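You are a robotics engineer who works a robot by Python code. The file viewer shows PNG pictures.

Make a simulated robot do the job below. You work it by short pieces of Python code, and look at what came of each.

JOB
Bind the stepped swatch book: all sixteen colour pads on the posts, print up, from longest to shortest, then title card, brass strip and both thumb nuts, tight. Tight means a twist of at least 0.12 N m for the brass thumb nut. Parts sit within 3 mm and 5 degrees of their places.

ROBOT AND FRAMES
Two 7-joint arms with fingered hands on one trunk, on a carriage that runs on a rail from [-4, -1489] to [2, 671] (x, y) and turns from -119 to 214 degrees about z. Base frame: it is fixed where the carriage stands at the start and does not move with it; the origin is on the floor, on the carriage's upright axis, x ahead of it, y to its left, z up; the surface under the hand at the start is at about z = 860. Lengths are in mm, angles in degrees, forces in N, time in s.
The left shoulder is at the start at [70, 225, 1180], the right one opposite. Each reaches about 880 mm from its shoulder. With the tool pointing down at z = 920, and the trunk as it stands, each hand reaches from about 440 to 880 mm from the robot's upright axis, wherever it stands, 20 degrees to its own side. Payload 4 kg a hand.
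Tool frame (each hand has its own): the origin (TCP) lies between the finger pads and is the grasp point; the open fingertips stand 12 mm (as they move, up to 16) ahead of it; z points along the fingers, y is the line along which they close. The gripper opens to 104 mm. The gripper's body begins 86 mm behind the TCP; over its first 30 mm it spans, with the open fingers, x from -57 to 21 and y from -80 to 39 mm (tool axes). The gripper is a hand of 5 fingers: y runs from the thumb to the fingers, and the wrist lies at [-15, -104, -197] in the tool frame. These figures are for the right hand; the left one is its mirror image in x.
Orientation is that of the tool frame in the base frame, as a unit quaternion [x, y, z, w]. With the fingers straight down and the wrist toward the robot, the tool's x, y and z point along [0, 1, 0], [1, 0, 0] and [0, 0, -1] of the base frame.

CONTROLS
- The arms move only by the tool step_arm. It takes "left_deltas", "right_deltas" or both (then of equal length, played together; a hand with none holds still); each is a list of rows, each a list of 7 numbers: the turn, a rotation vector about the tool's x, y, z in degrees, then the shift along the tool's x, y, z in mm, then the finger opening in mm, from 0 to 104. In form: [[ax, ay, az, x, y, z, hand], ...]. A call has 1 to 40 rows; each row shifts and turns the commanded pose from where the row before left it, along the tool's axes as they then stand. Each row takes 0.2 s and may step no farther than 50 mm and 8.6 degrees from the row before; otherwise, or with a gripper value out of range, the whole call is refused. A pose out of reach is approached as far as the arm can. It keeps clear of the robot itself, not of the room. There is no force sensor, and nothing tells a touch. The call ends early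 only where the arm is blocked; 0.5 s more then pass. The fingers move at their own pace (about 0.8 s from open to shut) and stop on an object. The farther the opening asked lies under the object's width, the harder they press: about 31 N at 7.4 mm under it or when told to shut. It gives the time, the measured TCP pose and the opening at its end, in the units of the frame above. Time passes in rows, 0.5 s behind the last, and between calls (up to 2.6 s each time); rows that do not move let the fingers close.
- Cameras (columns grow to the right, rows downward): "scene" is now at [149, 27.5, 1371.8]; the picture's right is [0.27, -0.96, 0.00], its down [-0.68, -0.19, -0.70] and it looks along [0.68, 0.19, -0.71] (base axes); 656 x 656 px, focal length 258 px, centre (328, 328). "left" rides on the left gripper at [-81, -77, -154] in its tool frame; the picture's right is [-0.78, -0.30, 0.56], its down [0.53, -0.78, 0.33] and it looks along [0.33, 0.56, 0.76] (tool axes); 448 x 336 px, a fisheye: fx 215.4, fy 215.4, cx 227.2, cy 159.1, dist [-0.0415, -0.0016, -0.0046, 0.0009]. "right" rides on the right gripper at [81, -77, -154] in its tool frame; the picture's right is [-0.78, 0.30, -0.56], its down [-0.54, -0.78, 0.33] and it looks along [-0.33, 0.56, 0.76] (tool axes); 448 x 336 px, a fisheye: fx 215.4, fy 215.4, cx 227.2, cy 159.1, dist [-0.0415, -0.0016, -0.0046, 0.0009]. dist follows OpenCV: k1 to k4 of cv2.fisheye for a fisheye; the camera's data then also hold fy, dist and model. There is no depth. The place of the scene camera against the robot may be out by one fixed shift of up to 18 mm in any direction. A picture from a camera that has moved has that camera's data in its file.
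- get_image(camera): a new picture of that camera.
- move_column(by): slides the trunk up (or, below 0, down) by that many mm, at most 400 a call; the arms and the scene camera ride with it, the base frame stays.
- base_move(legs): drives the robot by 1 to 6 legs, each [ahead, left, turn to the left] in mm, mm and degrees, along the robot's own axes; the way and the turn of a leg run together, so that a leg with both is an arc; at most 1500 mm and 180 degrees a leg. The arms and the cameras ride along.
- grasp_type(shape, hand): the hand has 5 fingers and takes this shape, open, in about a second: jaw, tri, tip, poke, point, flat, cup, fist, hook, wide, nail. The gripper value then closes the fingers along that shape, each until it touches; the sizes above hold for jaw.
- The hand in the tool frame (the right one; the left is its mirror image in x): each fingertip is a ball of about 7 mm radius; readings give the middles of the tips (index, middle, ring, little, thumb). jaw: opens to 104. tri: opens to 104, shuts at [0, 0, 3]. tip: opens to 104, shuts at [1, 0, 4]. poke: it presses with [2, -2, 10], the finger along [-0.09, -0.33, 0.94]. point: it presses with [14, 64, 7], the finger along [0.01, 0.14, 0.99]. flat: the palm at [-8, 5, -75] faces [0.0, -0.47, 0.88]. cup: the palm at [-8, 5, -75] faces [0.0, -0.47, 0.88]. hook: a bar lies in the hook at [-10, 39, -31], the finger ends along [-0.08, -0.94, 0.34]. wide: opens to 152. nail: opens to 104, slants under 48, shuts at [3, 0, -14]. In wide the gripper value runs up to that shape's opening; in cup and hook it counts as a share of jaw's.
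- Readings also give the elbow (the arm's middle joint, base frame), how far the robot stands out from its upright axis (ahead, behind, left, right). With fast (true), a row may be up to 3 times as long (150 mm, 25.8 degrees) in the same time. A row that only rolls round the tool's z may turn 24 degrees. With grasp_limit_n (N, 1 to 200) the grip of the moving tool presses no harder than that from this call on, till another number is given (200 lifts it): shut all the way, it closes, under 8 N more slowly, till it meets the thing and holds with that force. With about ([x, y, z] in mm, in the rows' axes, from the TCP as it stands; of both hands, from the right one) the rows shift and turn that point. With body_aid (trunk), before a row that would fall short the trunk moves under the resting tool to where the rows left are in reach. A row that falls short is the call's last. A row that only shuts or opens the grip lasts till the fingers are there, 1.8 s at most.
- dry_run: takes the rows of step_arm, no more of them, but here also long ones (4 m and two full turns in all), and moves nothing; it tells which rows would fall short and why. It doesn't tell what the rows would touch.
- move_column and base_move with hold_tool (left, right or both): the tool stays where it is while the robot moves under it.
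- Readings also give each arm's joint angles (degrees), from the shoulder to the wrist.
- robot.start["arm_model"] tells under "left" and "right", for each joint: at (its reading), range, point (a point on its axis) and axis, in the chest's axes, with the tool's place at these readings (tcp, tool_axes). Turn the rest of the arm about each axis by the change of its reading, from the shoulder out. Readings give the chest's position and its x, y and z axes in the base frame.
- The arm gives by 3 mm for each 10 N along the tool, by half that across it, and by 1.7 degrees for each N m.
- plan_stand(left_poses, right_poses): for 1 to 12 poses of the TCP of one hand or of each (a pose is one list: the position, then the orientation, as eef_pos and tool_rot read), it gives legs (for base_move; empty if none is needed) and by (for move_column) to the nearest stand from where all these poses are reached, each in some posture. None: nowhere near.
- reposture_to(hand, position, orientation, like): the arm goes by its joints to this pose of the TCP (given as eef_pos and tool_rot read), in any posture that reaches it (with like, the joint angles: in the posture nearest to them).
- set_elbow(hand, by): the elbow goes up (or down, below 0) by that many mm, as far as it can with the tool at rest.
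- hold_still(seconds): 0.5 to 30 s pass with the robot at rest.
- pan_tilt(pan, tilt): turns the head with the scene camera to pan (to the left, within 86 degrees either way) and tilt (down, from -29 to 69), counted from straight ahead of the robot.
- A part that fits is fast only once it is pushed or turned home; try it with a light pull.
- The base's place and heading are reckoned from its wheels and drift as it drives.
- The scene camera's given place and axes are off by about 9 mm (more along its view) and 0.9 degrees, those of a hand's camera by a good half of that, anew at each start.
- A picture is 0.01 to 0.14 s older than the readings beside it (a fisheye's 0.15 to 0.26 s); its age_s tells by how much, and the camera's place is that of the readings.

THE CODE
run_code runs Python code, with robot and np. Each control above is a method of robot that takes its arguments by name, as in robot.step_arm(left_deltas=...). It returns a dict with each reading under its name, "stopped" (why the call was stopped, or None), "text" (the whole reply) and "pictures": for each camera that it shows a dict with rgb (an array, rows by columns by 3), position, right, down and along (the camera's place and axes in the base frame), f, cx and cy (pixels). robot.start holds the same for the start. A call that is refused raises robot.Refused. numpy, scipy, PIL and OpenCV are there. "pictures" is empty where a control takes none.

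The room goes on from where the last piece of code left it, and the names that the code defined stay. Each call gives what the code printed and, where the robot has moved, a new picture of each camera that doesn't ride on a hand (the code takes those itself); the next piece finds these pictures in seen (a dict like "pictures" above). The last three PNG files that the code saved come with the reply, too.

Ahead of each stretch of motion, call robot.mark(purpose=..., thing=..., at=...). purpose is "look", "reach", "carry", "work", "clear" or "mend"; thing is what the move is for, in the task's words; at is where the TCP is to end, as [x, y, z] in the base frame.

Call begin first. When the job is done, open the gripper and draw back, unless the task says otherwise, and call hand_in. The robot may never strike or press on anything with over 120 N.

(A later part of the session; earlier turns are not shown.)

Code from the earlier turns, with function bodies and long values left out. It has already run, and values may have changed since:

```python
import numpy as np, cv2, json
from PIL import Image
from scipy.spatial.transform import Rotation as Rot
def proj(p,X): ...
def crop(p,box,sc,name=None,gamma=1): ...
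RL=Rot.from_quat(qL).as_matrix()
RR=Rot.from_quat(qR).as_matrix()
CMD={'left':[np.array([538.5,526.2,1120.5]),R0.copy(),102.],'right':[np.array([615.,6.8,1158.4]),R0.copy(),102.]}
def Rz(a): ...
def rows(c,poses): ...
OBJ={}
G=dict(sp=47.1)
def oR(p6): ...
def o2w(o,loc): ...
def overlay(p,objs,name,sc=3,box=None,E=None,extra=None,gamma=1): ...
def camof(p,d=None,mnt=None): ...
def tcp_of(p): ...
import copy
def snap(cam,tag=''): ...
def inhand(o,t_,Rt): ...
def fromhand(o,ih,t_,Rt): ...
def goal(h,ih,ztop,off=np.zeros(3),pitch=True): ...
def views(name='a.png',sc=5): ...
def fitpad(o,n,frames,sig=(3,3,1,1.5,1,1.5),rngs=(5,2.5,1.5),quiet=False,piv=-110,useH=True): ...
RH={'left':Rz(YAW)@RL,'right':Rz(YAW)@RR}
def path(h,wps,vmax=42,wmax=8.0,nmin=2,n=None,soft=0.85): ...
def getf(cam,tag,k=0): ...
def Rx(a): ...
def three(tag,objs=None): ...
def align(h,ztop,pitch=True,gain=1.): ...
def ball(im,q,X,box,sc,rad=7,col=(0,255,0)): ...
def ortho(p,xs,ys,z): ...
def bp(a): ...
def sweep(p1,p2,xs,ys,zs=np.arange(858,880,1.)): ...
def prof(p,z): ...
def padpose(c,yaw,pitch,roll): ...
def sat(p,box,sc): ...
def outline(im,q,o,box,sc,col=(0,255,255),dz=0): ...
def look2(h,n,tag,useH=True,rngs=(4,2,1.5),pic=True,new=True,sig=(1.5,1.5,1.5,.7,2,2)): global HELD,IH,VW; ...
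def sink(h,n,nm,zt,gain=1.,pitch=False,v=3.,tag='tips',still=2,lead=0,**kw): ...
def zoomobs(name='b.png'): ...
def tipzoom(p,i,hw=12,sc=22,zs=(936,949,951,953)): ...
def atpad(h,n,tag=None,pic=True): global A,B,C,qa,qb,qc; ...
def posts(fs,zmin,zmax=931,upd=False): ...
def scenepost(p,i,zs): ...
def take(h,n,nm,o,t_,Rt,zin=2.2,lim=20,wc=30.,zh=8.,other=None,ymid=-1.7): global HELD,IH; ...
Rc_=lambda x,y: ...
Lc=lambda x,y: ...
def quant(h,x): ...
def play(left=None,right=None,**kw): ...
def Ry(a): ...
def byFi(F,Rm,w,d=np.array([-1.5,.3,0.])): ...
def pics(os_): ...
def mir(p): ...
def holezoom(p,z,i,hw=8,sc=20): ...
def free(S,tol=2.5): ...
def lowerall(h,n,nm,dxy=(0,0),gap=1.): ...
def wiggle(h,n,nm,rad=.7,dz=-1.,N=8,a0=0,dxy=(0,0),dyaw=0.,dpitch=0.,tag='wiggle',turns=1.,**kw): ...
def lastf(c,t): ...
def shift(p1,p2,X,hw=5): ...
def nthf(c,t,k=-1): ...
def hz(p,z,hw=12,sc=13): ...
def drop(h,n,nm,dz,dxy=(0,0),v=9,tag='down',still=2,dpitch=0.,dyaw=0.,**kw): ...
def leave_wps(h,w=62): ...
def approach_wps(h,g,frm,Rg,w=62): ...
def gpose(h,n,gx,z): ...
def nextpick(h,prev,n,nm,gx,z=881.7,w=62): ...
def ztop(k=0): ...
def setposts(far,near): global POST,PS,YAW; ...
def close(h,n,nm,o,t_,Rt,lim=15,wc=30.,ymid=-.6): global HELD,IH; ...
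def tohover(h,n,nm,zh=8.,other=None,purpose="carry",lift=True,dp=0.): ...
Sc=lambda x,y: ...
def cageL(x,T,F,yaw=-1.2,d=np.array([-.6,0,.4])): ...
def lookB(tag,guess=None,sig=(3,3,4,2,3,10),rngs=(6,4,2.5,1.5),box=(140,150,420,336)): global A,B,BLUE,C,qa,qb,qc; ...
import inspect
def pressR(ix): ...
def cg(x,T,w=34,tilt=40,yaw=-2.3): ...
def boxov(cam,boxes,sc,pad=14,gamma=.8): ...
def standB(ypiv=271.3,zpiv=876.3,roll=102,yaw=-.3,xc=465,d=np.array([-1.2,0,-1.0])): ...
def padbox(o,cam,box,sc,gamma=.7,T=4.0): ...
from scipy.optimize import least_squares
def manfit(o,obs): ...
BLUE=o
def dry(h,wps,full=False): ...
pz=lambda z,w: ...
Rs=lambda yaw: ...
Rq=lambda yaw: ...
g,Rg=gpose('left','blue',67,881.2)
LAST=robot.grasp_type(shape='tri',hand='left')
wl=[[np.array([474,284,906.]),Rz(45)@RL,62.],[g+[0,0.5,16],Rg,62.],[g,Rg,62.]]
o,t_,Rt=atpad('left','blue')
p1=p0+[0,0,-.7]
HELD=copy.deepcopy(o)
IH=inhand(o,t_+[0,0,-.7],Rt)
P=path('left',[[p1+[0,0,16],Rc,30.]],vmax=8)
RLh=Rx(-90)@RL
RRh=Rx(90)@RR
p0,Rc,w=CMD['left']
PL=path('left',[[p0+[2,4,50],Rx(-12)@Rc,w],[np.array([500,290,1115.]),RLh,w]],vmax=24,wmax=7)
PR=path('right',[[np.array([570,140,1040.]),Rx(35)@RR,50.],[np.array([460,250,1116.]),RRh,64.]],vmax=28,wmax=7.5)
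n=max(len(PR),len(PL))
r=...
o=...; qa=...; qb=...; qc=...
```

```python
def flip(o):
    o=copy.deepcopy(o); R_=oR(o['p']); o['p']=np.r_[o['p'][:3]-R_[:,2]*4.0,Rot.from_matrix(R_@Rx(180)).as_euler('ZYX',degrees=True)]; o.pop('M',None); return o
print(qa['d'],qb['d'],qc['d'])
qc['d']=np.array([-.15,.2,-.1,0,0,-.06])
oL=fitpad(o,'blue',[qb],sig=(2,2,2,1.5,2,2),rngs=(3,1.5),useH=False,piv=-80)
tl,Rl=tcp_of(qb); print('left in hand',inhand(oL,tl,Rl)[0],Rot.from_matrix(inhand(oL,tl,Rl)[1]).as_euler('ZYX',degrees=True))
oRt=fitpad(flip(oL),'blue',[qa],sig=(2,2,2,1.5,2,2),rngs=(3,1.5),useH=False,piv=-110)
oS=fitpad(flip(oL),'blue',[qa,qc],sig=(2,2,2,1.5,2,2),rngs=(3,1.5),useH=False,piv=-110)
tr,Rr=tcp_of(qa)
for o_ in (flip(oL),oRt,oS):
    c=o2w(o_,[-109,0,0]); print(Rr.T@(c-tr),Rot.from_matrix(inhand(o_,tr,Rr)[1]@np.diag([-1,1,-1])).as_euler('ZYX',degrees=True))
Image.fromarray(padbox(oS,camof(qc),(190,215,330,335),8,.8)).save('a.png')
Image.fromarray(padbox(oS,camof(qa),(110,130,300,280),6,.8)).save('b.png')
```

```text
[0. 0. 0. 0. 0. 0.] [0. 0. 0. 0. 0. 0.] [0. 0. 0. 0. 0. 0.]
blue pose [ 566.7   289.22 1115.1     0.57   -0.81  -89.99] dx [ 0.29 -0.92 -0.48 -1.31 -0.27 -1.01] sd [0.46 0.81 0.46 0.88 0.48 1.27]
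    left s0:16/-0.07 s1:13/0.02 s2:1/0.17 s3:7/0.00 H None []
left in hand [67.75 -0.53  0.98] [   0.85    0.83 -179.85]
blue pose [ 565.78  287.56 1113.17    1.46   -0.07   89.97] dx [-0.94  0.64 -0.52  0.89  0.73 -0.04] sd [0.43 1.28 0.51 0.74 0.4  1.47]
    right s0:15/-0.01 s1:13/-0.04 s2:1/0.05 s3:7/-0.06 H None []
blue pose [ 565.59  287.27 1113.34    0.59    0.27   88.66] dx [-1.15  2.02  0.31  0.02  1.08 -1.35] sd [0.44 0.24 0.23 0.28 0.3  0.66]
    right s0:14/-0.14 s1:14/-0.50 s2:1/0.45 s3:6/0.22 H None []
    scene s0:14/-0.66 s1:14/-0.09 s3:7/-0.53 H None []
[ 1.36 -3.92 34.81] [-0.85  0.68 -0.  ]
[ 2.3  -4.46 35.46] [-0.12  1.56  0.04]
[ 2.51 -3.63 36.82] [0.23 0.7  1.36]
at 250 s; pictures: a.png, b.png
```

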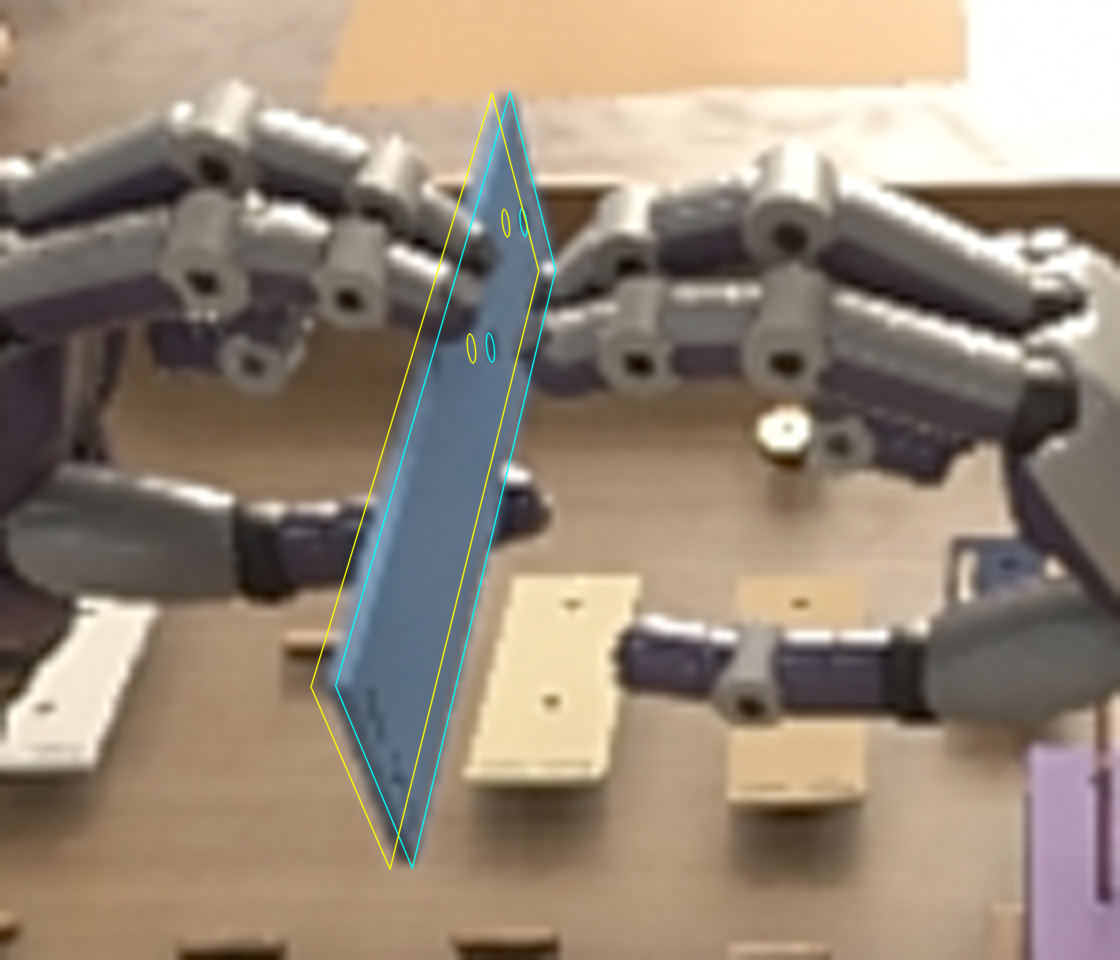

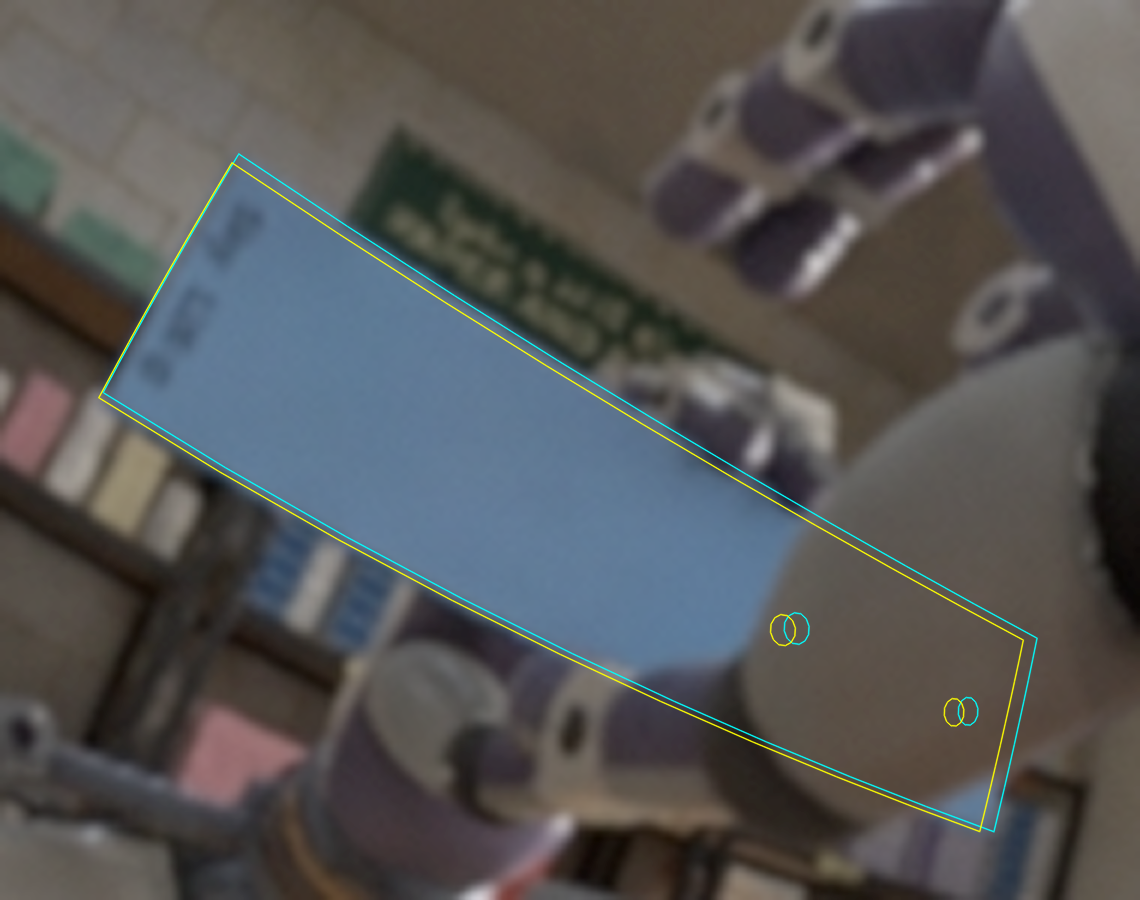

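```python
p0,Rc,w=CMD['right']; tg=p0+Rc@np.array([2.0,-3.1,35.0]); Rg=Rc@Ry(.9)
robot.mark(purpose='mend',thing='blue colour pad',at=tg.tolist())
P=path('right',[[p0+Rc@np.array([2.0,-3.1,18.0]),Rg,w],[tg,Rg,w]],vmax=10)
play(right=P+[P[-1]]*2)
qa,qb,qc=[snap(c,'ho2') for c in('right','left','scene')]; qc['d']=np.array([-.15,.2,-.1,0,0,-.06])
tl,Rl=tcp_of(qb); tr,Rr=tcp_of(qa)
oL=fitpad(fromhand(HELD,inhand(oL,*tcp_of(getf('left','ho1'))),tl,Rl),'blue',[qb],sig=(2,2,2,1.5,2,2),rngs=(3,1.5),useH=False,piv=-80)
print('left in hand',inhand(oL,tl,Rl)[0],Rot.from_matrix(inhand(oL,tl,Rl)[1]).as_euler('ZYX',degrees=True))
oRt=fitpad(flip(oL),'blue',[qa],sig=(2,2,2,1.5,2,2),rngs=(3,1.5),useH=False,piv=-110)
for o_ in (flip(oL),oRt):
    c=o2w(o_,[-109,0,0]); print(Rr.T@(c-tr),Rot.from_matrix(inhand(o_,tr,Rr)[1]@np.diag([-1,1,-1])).as_euler('ZYX',degrees=True))
im=crop(qc,(200,215,310,335),8,gamma=.8).copy()
for X in list(np.array(LAST['right_fingertips'])[[0,1,4]]@Rr.T+tr)+list(np.array(LAST['left_fingertips'])[[0,1,4]]@Rl.T+tl):
    u=(proj(camof(qc),X)-[200,215]+.5)*8-.5; cv2.circle(im,tuple(np.round(u).astype(int).tolist()),3,(0,255,0),-1)
Image.fromarray(im).save('a.png')
Image.fromarray(padbox(oRt,camof(qa),(90,110,300,280),6,.8)).save('b.png')
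```

```text
right cmd [ 458.   285.  1112.9] err [ 1.3  0.5 -0.3] rot [ 0.   -0.   -0.09] w 63.1 t 251.9 n 8
blue pose [ 566.63  288.79 1114.77    0.18   -0.56  -89.88] dx [ 0.09 -0.08  0.33 -0.4   0.23  0.11] sd [0.45 0.81 0.47 0.88 0.49 1.27]
    left s0:17/-0.26 s1:13/0.04 s2:1/0.06 s3:7/0.11 H None []
left in hand [67.85 -0.52  1.61] [   0.62    0.43 -179.76]
blue pose [ 566.98  286.25 1112.64    0.66    0.41   90.5 ] dx [ 0.34  0.54 -0.25  0.48  0.97  0.38] sd [0.39 1.16 0.57 0.64 0.34 1.42]
    right s0:8/-0.04 s1:15/-0.04 s2:3/0.13 s3:7/-0.14 H None []
[ 0.52 -0.32 -0.34] [-0.64 -0.43  0.  ]
[ 0.17 -0.59  0.21] [ 0.33  0.05 -0.38]
at 252 s; pictures: scene, a.png, b.png
```

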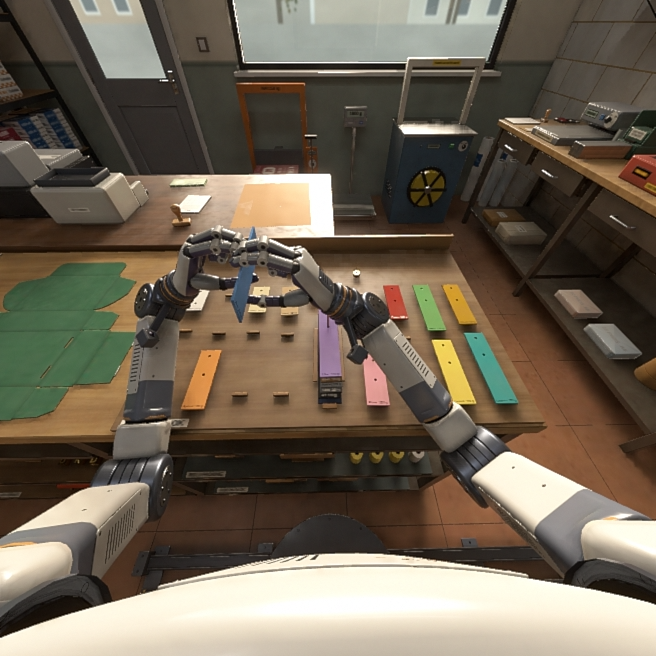

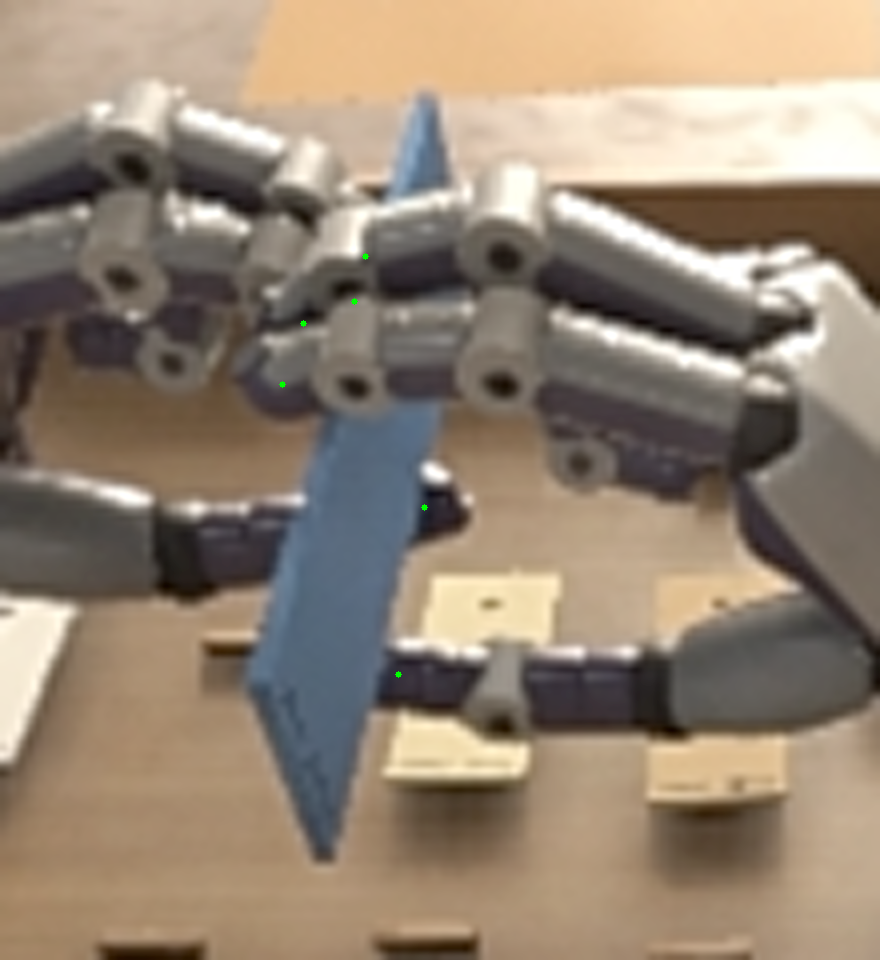

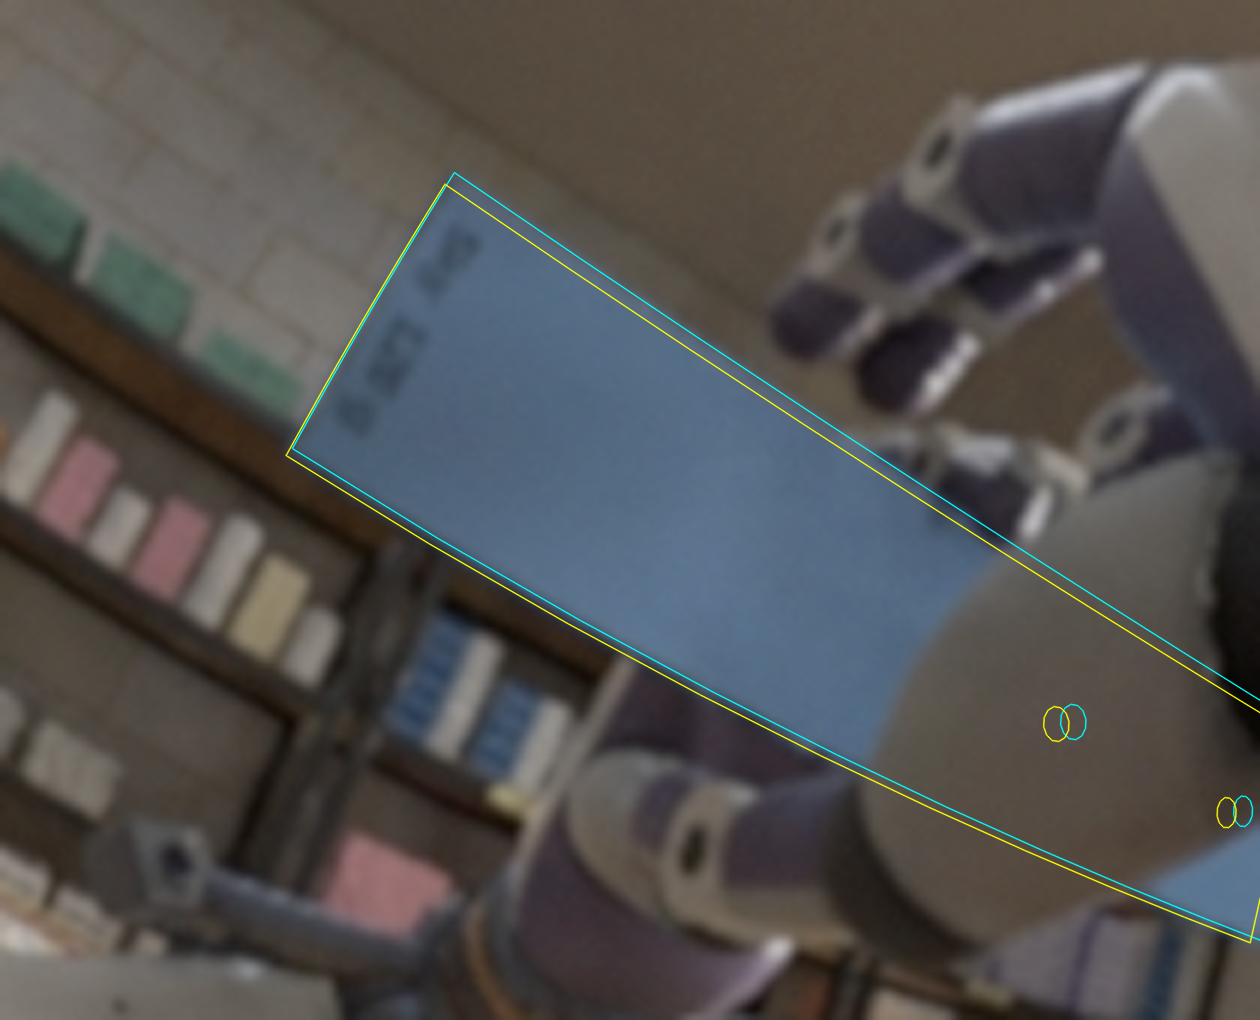

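```python
p0,Rc,w=CMD['right']
robot.mark(purpose='mend',thing='blue colour pad',at=p0.tolist())
r=play(right=[[p0,Rc,30.]],grasp_limit_n=15); print(r['right_fingertips'],r['left_width'])
assert 35<r['right_width']<43
pl,Rl_,_=CMD['left']
robot.mark(purpose='clear',thing='blue colour pad',at=(pl+[0,35,0]).tolist())
play(left=[[pl,Rl_,62.]]+[[pl+[0,d_,0],Rl_,62.] for d_ in(8,22,33,35)])
qa=snap('right','ho3'); tr,Rr=tcp_of(qa)
oRt=fitpad(oRt,'blue',[qa],sig=(2,2,2,2,2,2),rngs=(4,2,1.5),useH=False,piv=-110)
c=o2w(oRt,[-109,0,0]); print(Rr.T@(c-tr),Rot.from_matrix(inhand(oRt,tr,Rr)[1]@np.diag([-1,1,-1])).as_euler('ZYX',degrees=True),LAST['right_width'],LAST['right_fingertips'])
Image.fromarray(padbox(oRt,camof(qa),(90,110,330,290),5,.8)).save('b.png')
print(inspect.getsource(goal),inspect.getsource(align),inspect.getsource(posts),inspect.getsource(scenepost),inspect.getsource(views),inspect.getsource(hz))
```

```text
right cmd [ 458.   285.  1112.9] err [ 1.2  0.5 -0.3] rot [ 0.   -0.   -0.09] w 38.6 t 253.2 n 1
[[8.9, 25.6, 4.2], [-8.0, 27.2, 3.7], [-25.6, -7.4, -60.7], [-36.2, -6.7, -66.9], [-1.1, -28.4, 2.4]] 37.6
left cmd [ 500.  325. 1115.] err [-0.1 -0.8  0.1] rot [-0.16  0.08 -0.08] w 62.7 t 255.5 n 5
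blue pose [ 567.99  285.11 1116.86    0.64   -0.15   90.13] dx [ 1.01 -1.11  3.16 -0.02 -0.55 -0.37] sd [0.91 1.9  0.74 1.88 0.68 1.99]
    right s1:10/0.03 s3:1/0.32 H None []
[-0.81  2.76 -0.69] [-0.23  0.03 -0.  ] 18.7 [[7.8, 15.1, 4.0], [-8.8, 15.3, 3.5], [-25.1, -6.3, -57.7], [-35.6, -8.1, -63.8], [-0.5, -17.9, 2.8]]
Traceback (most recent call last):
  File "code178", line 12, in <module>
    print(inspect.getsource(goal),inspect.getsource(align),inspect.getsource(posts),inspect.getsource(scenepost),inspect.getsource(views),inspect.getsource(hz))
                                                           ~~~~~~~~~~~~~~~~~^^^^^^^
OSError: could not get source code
at 256 s; pictures: scene, b.png
```

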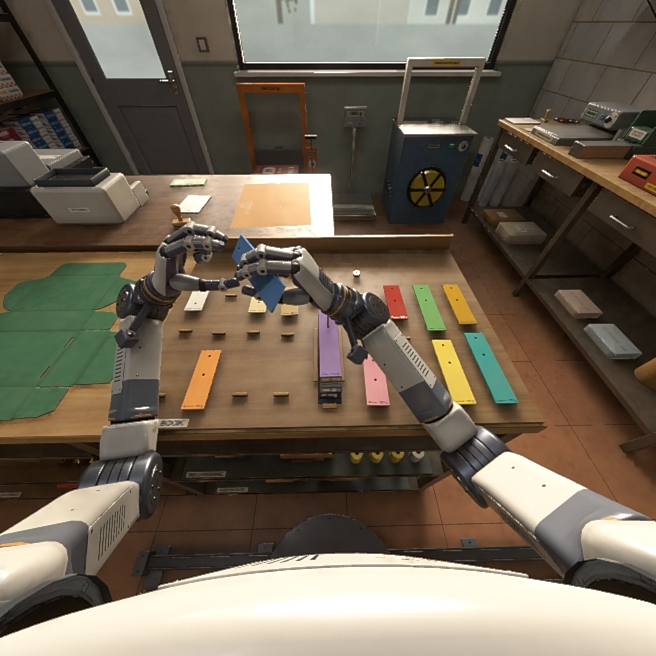

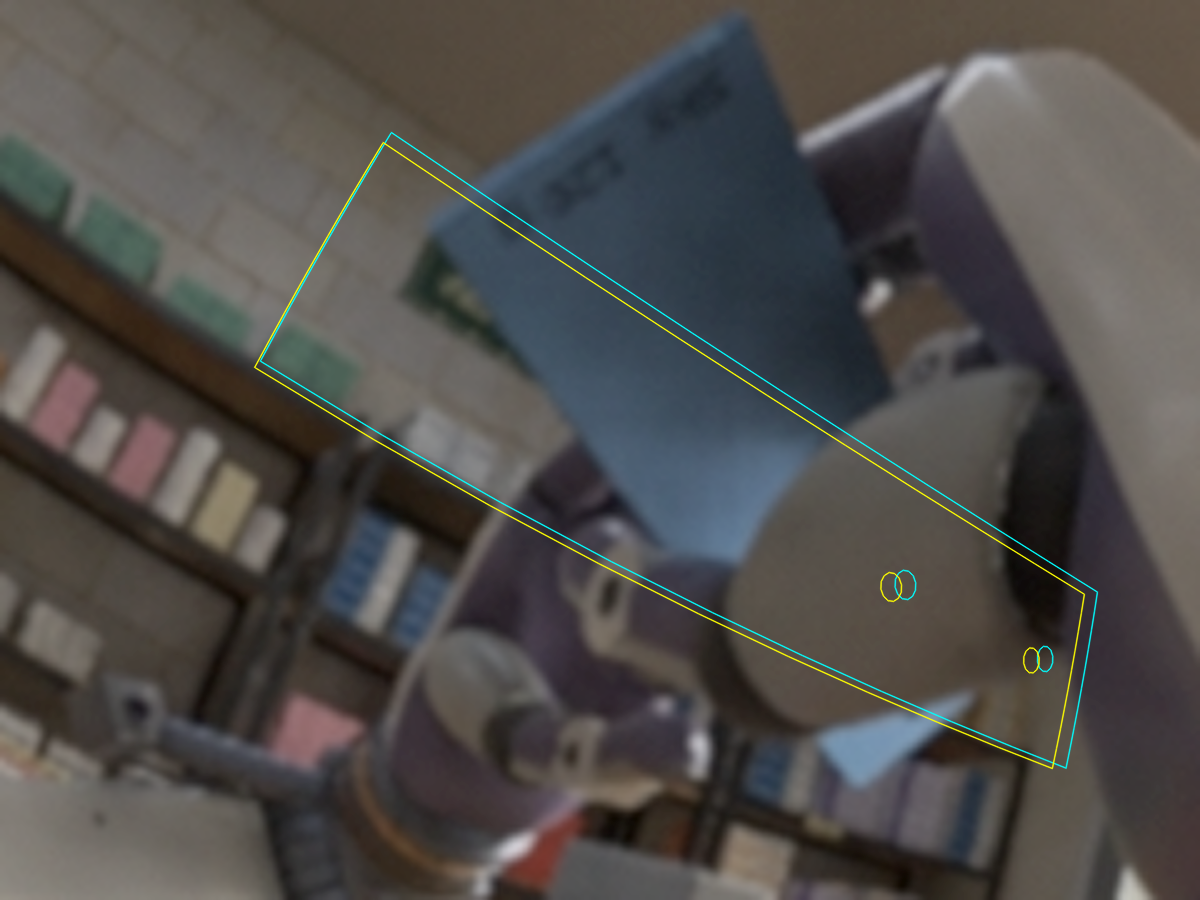

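```python
qa,qb,qc=[snap(c,'ho4') for c in('right','left','scene')]; qc['d']=np.array([-.15,.2,-.1,0,0,-.06]); A,B,C=camof(qa),camof(qb),camof(qc)
crop(qc,(170,205,330,335),8,'a.png',gamma=.8)
crop(qb,(130,100,380,290),5,'b.png',gamma=.7)
crop(qa,(110,90,360,290),5,'c.png',gamma=.7)
r=robot.dry_run(right_deltas=[[0,0,0,0,0,0,30]]); print(r['text'])
```

```text
every row is in reach
right fingertips at the last pose, as now bent (base frame): [[450.0, 290.0, 1129.0], [467.0, 289.0, 1129.0], [484.0, 228.0, 1107.0], [495.0, 222.0, 1106.0], [458.0, 289.0, 1096.0]]
at 256 s; pictures: scene, a.png, b.png, c.png
```

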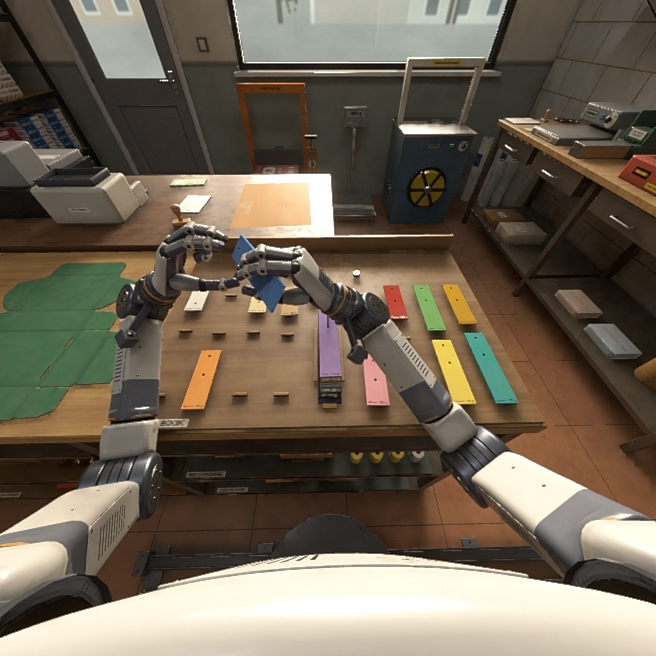

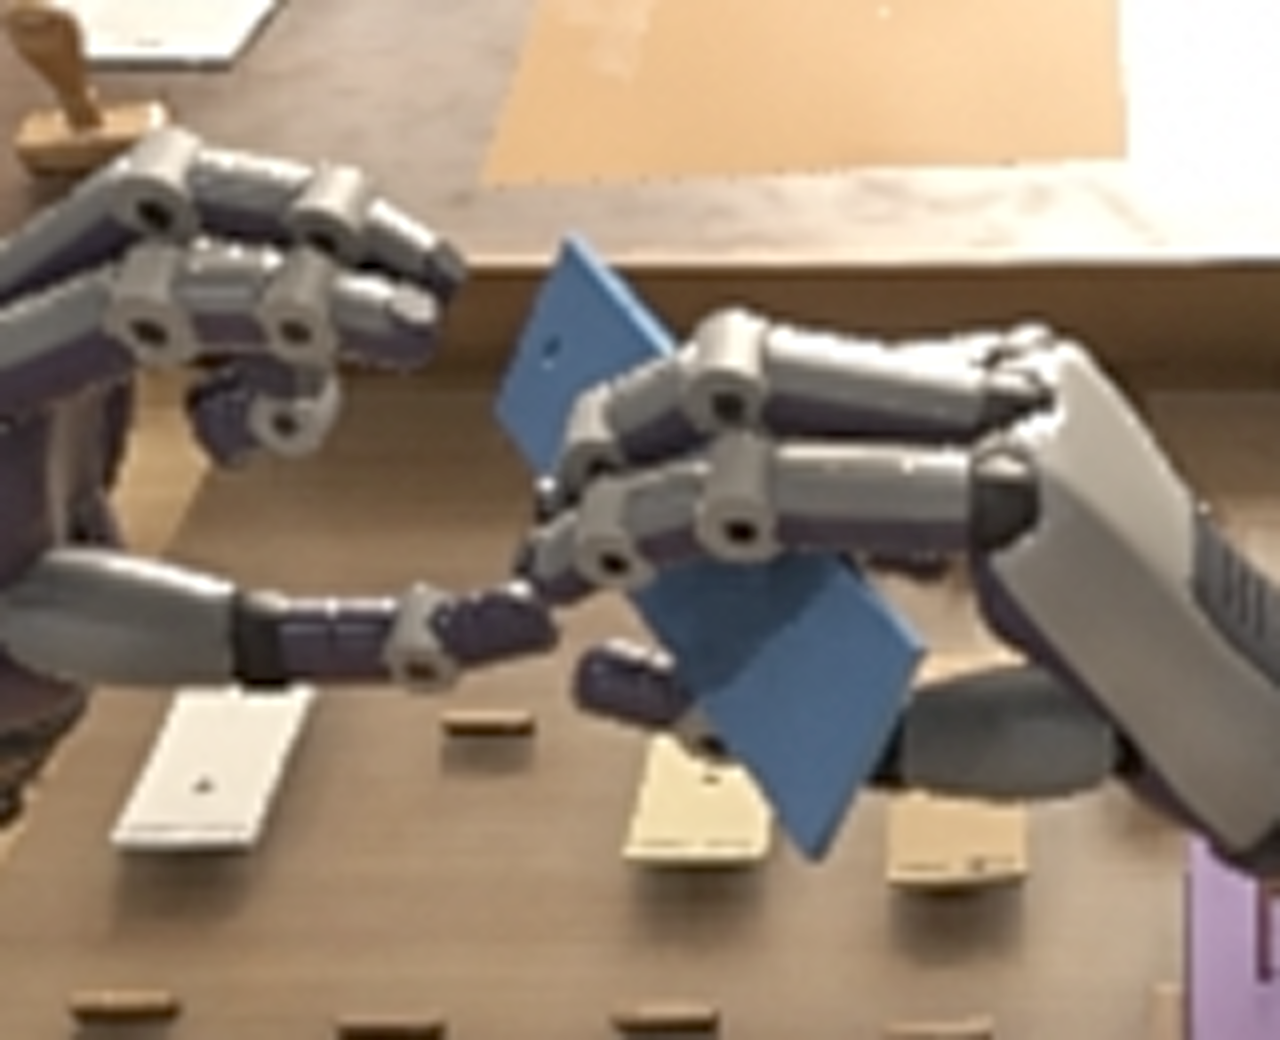

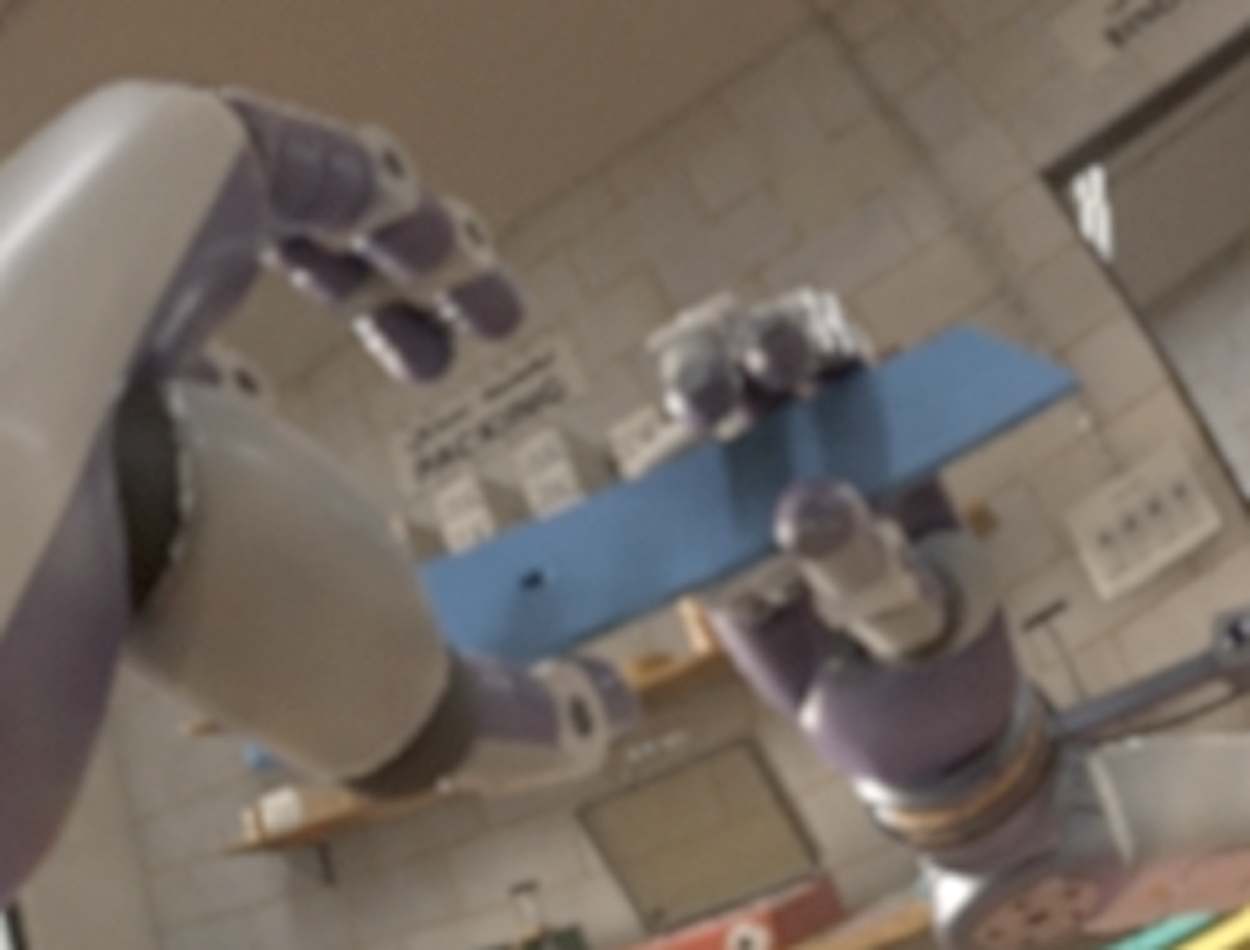

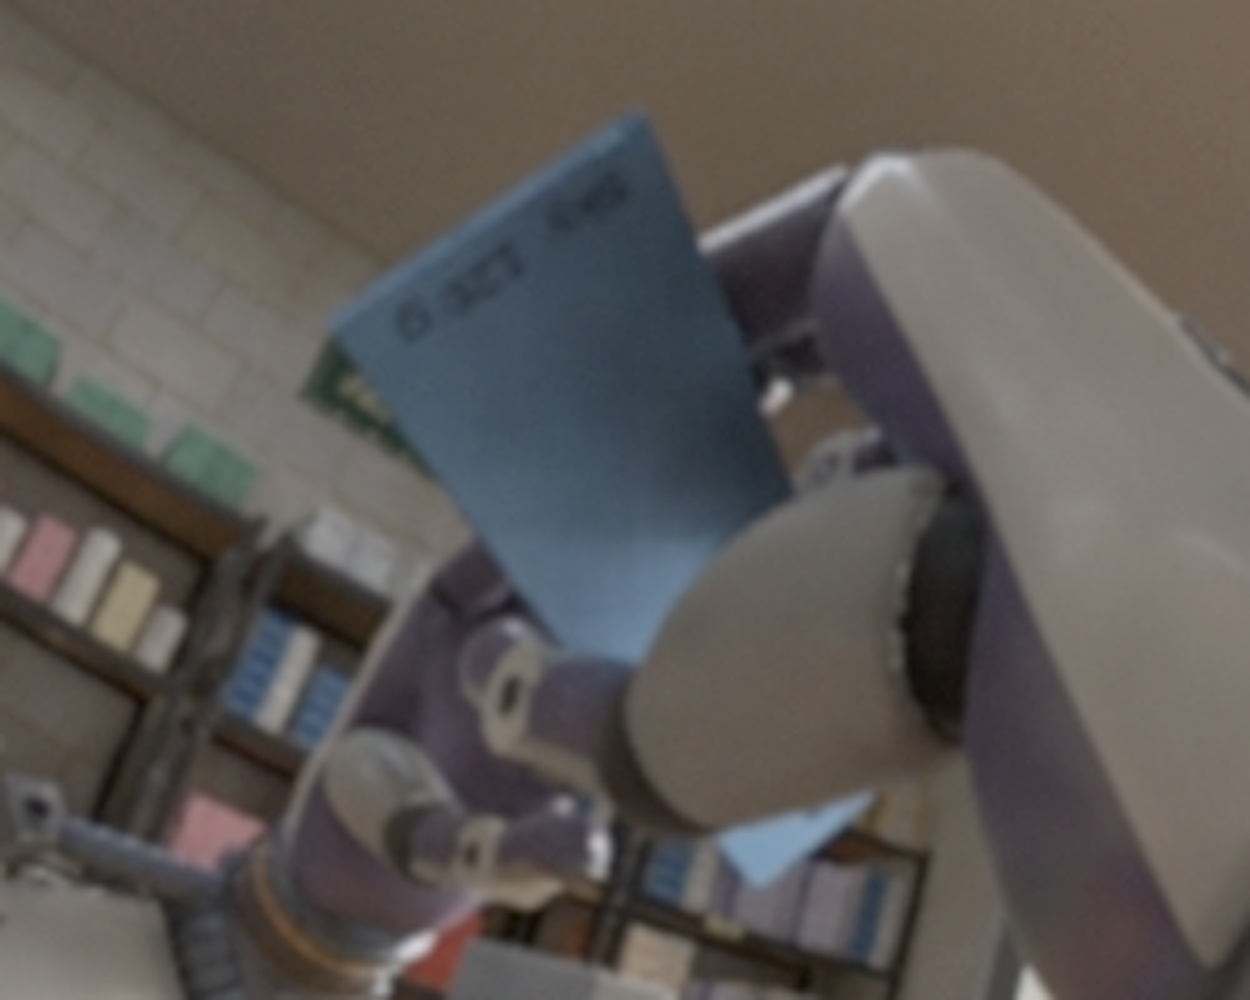

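```python
e_,L_=oRt['e'],oRt['L']
obs=[(C,(170,205),8,(567,238),(e_,22.5,-4)),(C,(170,205),8,(497,408),(e_,-22.5,-4)),(C,(170,205),8,(918,655),(e_-L_,22.5,-4)),(C,(170,205),8,(810,862),(e_-L_,-22.5,-4)),(C,(170,205),8,(549,350),(0,0,-4)),
(B,(130,100),5,(962,326),(e_-L_,22.5,-4)),(B,(130,100),5,(1078,384),(e_-L_,-22.5,-4)),(B,(130,100),5,(533,580),(-48.3,0,-4)),
(A,(110,90),5,(645,128),(e_-L_,22.5,0)),(A,(110,90),5,(338,330),(e_-L_,-22.5,0)),(A,(110,90),5,(760,888),(e_,-22.5,0))]
o=copy.deepcopy(oRt); o['p']=np.array([545,325,1115,35,0,90.]); o=manfit(o,obs); oC=o
tr,Rr=tcp_of(qa); ihC=inhand(o,tr,Rr); print(ihC[0],Rot.from_matrix(ihC[1]@np.diag([-1,1,-1])).as_euler('YXZ',degrees=True))
tips=np.array([[7.8,15.1,4.0],[-8.8,15.3,3.5],[-25.1,-6.3,-57.7],[-35.6,-8.1,-63.8],[-.5,-17.9,2.8]])
print('tips in pad frame',(tips-ihC[0])@ihC[1]); print('camera',(np.array([81,-77,-154])-ihC[0])@ihC[1],'wrist',(np.array([-15,-104,-197])-ihC[0])@ihC[1])
```

```text
[ 559.07  314.08 1103.44   30.04    5.23  127.8 ] res [-0.2 -0.9 -0.2  0.1  0.1 -1.6  0.2 -0.3  0.3 -0.1 -0.3  0.7  0.1  0.1 -1.6  1.6  0.4 -2.4 -1.6  1.1 -0.8 -0.1]
[-101.22  -10.31   28.4 ] [ 25.41 -37.46   6.58]
tips in pad frame [[-108.81   -7.39  -35.08]
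 [ -94.68   -0.96  -29.19]
 [-108.51   18.31   33.38]
 [-102.22   23.73   42.42]
 [ -99.2   -29.8   -11.33]]
camera [-241.22  -28.1   109.29] wrist [-176.52    6.78  189.24]
at 256 s; pictures: none, as the robot has not moved
```

```python
def cagepose(v): return np.array(v[:3]),Rz(v[3])@Ry(v[4])@RR
def resid(v,lift=0):
    t,R=cagepose(v); c=t+R@(ihC[0]+ihC[1]@np.array([0,-14.5,-4])); T=tips@R.T+t
    return [c[0]-541,c[1]-241.5,c[2]-877.5,T[[0,1,4],2].min()-879.3,(T[0,1]+T[4,1])/2-256]
v=least_squares(resid,[440,256,885,0,-10]).x; print(v); tC,RC=cagepose(v)
oo=fromhand(oC,ihC,tC,RC); print(oo['p']); print(o2w(oo,[[e_,22.5,-4],[e_,-22.5,-4],[e_-L_,22.5,-4],[e_-L_,-22.5,-4]])); print(tips@RC.T+tC)
PR=path('right',[[np.array([452,262,1030.]),Rx(45)@Ry(v[4]/2)@RR,30.],[tC+[1.2,-.5,45],RC,30.],[tC+[1.2,-.5,7],RC,30.]],vmax=24,wmax=7)
PL=path('left',[[np.array([560,375,1075.]),Rx(-55)@RL,62.],[np.array([640,345,975.]),RH['left'],62.]],vmax=30,wmax=7.5)
print(len(PL),len(PR)); n=max(len(PR),len(PL))
r=robot.dry_run(left_deltas=rows(CMD['left'],PL+[PL[-1]]*(n-len(PL))),right_deltas=rows(CMD['right'],PR+[PR[-1]]*(n-len(PR)))); print(r['text'][:200])
# least distance between the pad and the left fingertips on the way
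tl=np.array([[-9,38,4],[9,38,4],[0,-39,3],[25,10,-40],[40,10,-45],[0,0,0.]]); gp=np.array([[x,y,-2] for x in np.linspace(e_-L_,e_,12) for y in(-22.5,0,22.5)])
print([round(min(np.linalg.norm((tl@l[1].T+l[0])[:,None]-o2w(fromhand(oC,ihC,r_[0],r_[1]),gp)[None],axis=2).ravel())) for l,r_ in zip(PL+[PL[-1]]*n,PR)])
```

```text
[438.62 257.48 885.48   1.87 -17.65]
[543.96 250.6  889.1   -3.46  11.72  36.56]
[[562.97 269.95 895.81]
 [555.36 234.19 869.57]
 [376.17 281.24 934.63]
 [368.56 245.49 908.39]]
[[431.91 272.37 879.3 ]
 [447.56 273.08 884.81]
 [445.24 251.39 948.07]
 [453.45 249.86 957.07]
 [440.53 239.63 882.96]]
18 23
every row is in reach
left fingertips at the last pose, as now bent (base frame): [[630.0, 307.0, 971.0], [648.0, 305.0, 970.0], [664.0, 351.0, 1031.0], [675.0, 352.0, 1037.0], [639.0, 384.0, 972.0]]

[27, 33, 41, 53, 68, 74, 77, 76, 76, 75, 73, 71, 71, 72, 74, 76, 79, 82, 87, 93, 99, 104, 102]
at 256 s; pictures: scene
```

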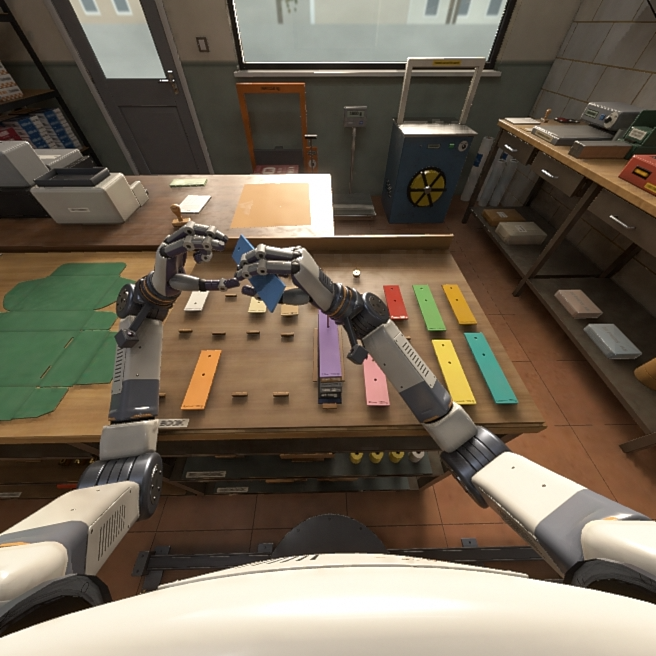

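```python
robot.mark(purpose='mend',thing='blue colour pad',at=PR[-1][0].tolist())
play(right=PR+[PR[-1]]*2,left=PL,tol=5)
print(LAST['right_width'],LAST['right_fingertips'])
qa,qb,qc=three('cg1'); A,B,C=camof(qa),camof(qb),camof(qc); tr,Rr=tcp_of(qa); print('off',tr-CMD['right'][0])
o=fromhand(oC,ihC,tr,Rr)
Image.fromarray(padbox(o,A,(90,60,390,300),4,.8)).save('a.png')
Image.fromarray(padbox(o,B,(180,0,400,150),6,.8)).save('b.png')
Image.fromarray(padbox(o,C,(250,315,330,415),10,.8)).save('c.png')
```

```text
left cmd [640. 345. 975.] err [-1.2 -0.5  1.1] rot [ 0.    0.   -0.11] w 62.6 t 260.7 n 25
right cmd [439.82 256.98 892.48] err [0.08 1.72 0.32] rot [ 0.21  0.05 -0.21] w 30.2 t 260.7 n 25
30.2 [[8.4, 21.6, 3.6], [-8.5, 21.9, 4.1], [-25.6, -7.0, -55.1], [-37.1, -8.1, -61.3], [-0.1, -22.7, 2.9]]
right cg1 d [ 0.31  0.26 -2.16 -0.08  0.19  0.09] sd [0.52 0.62 0.59 0.16 0.16 0.13] n 61 rms 0.64
left cg1 d [ 0.42 -0.52  0.79 -0.02 -0.09 -0.07] sd [0.3  0.17 0.39 0.07 0.09 0.03] n 178 rms 0.37
scene cg1 d [-0.55  0.34 -0.13 -0.   -0.03 -0.05] sd [0.55 0.6  0.41 0.04 0.06 0.04] n 319 rms 0.32
off [-0.2   1.02 -0.29]
at 261 s; pictures: scene, a.png, b.png, c.png
```

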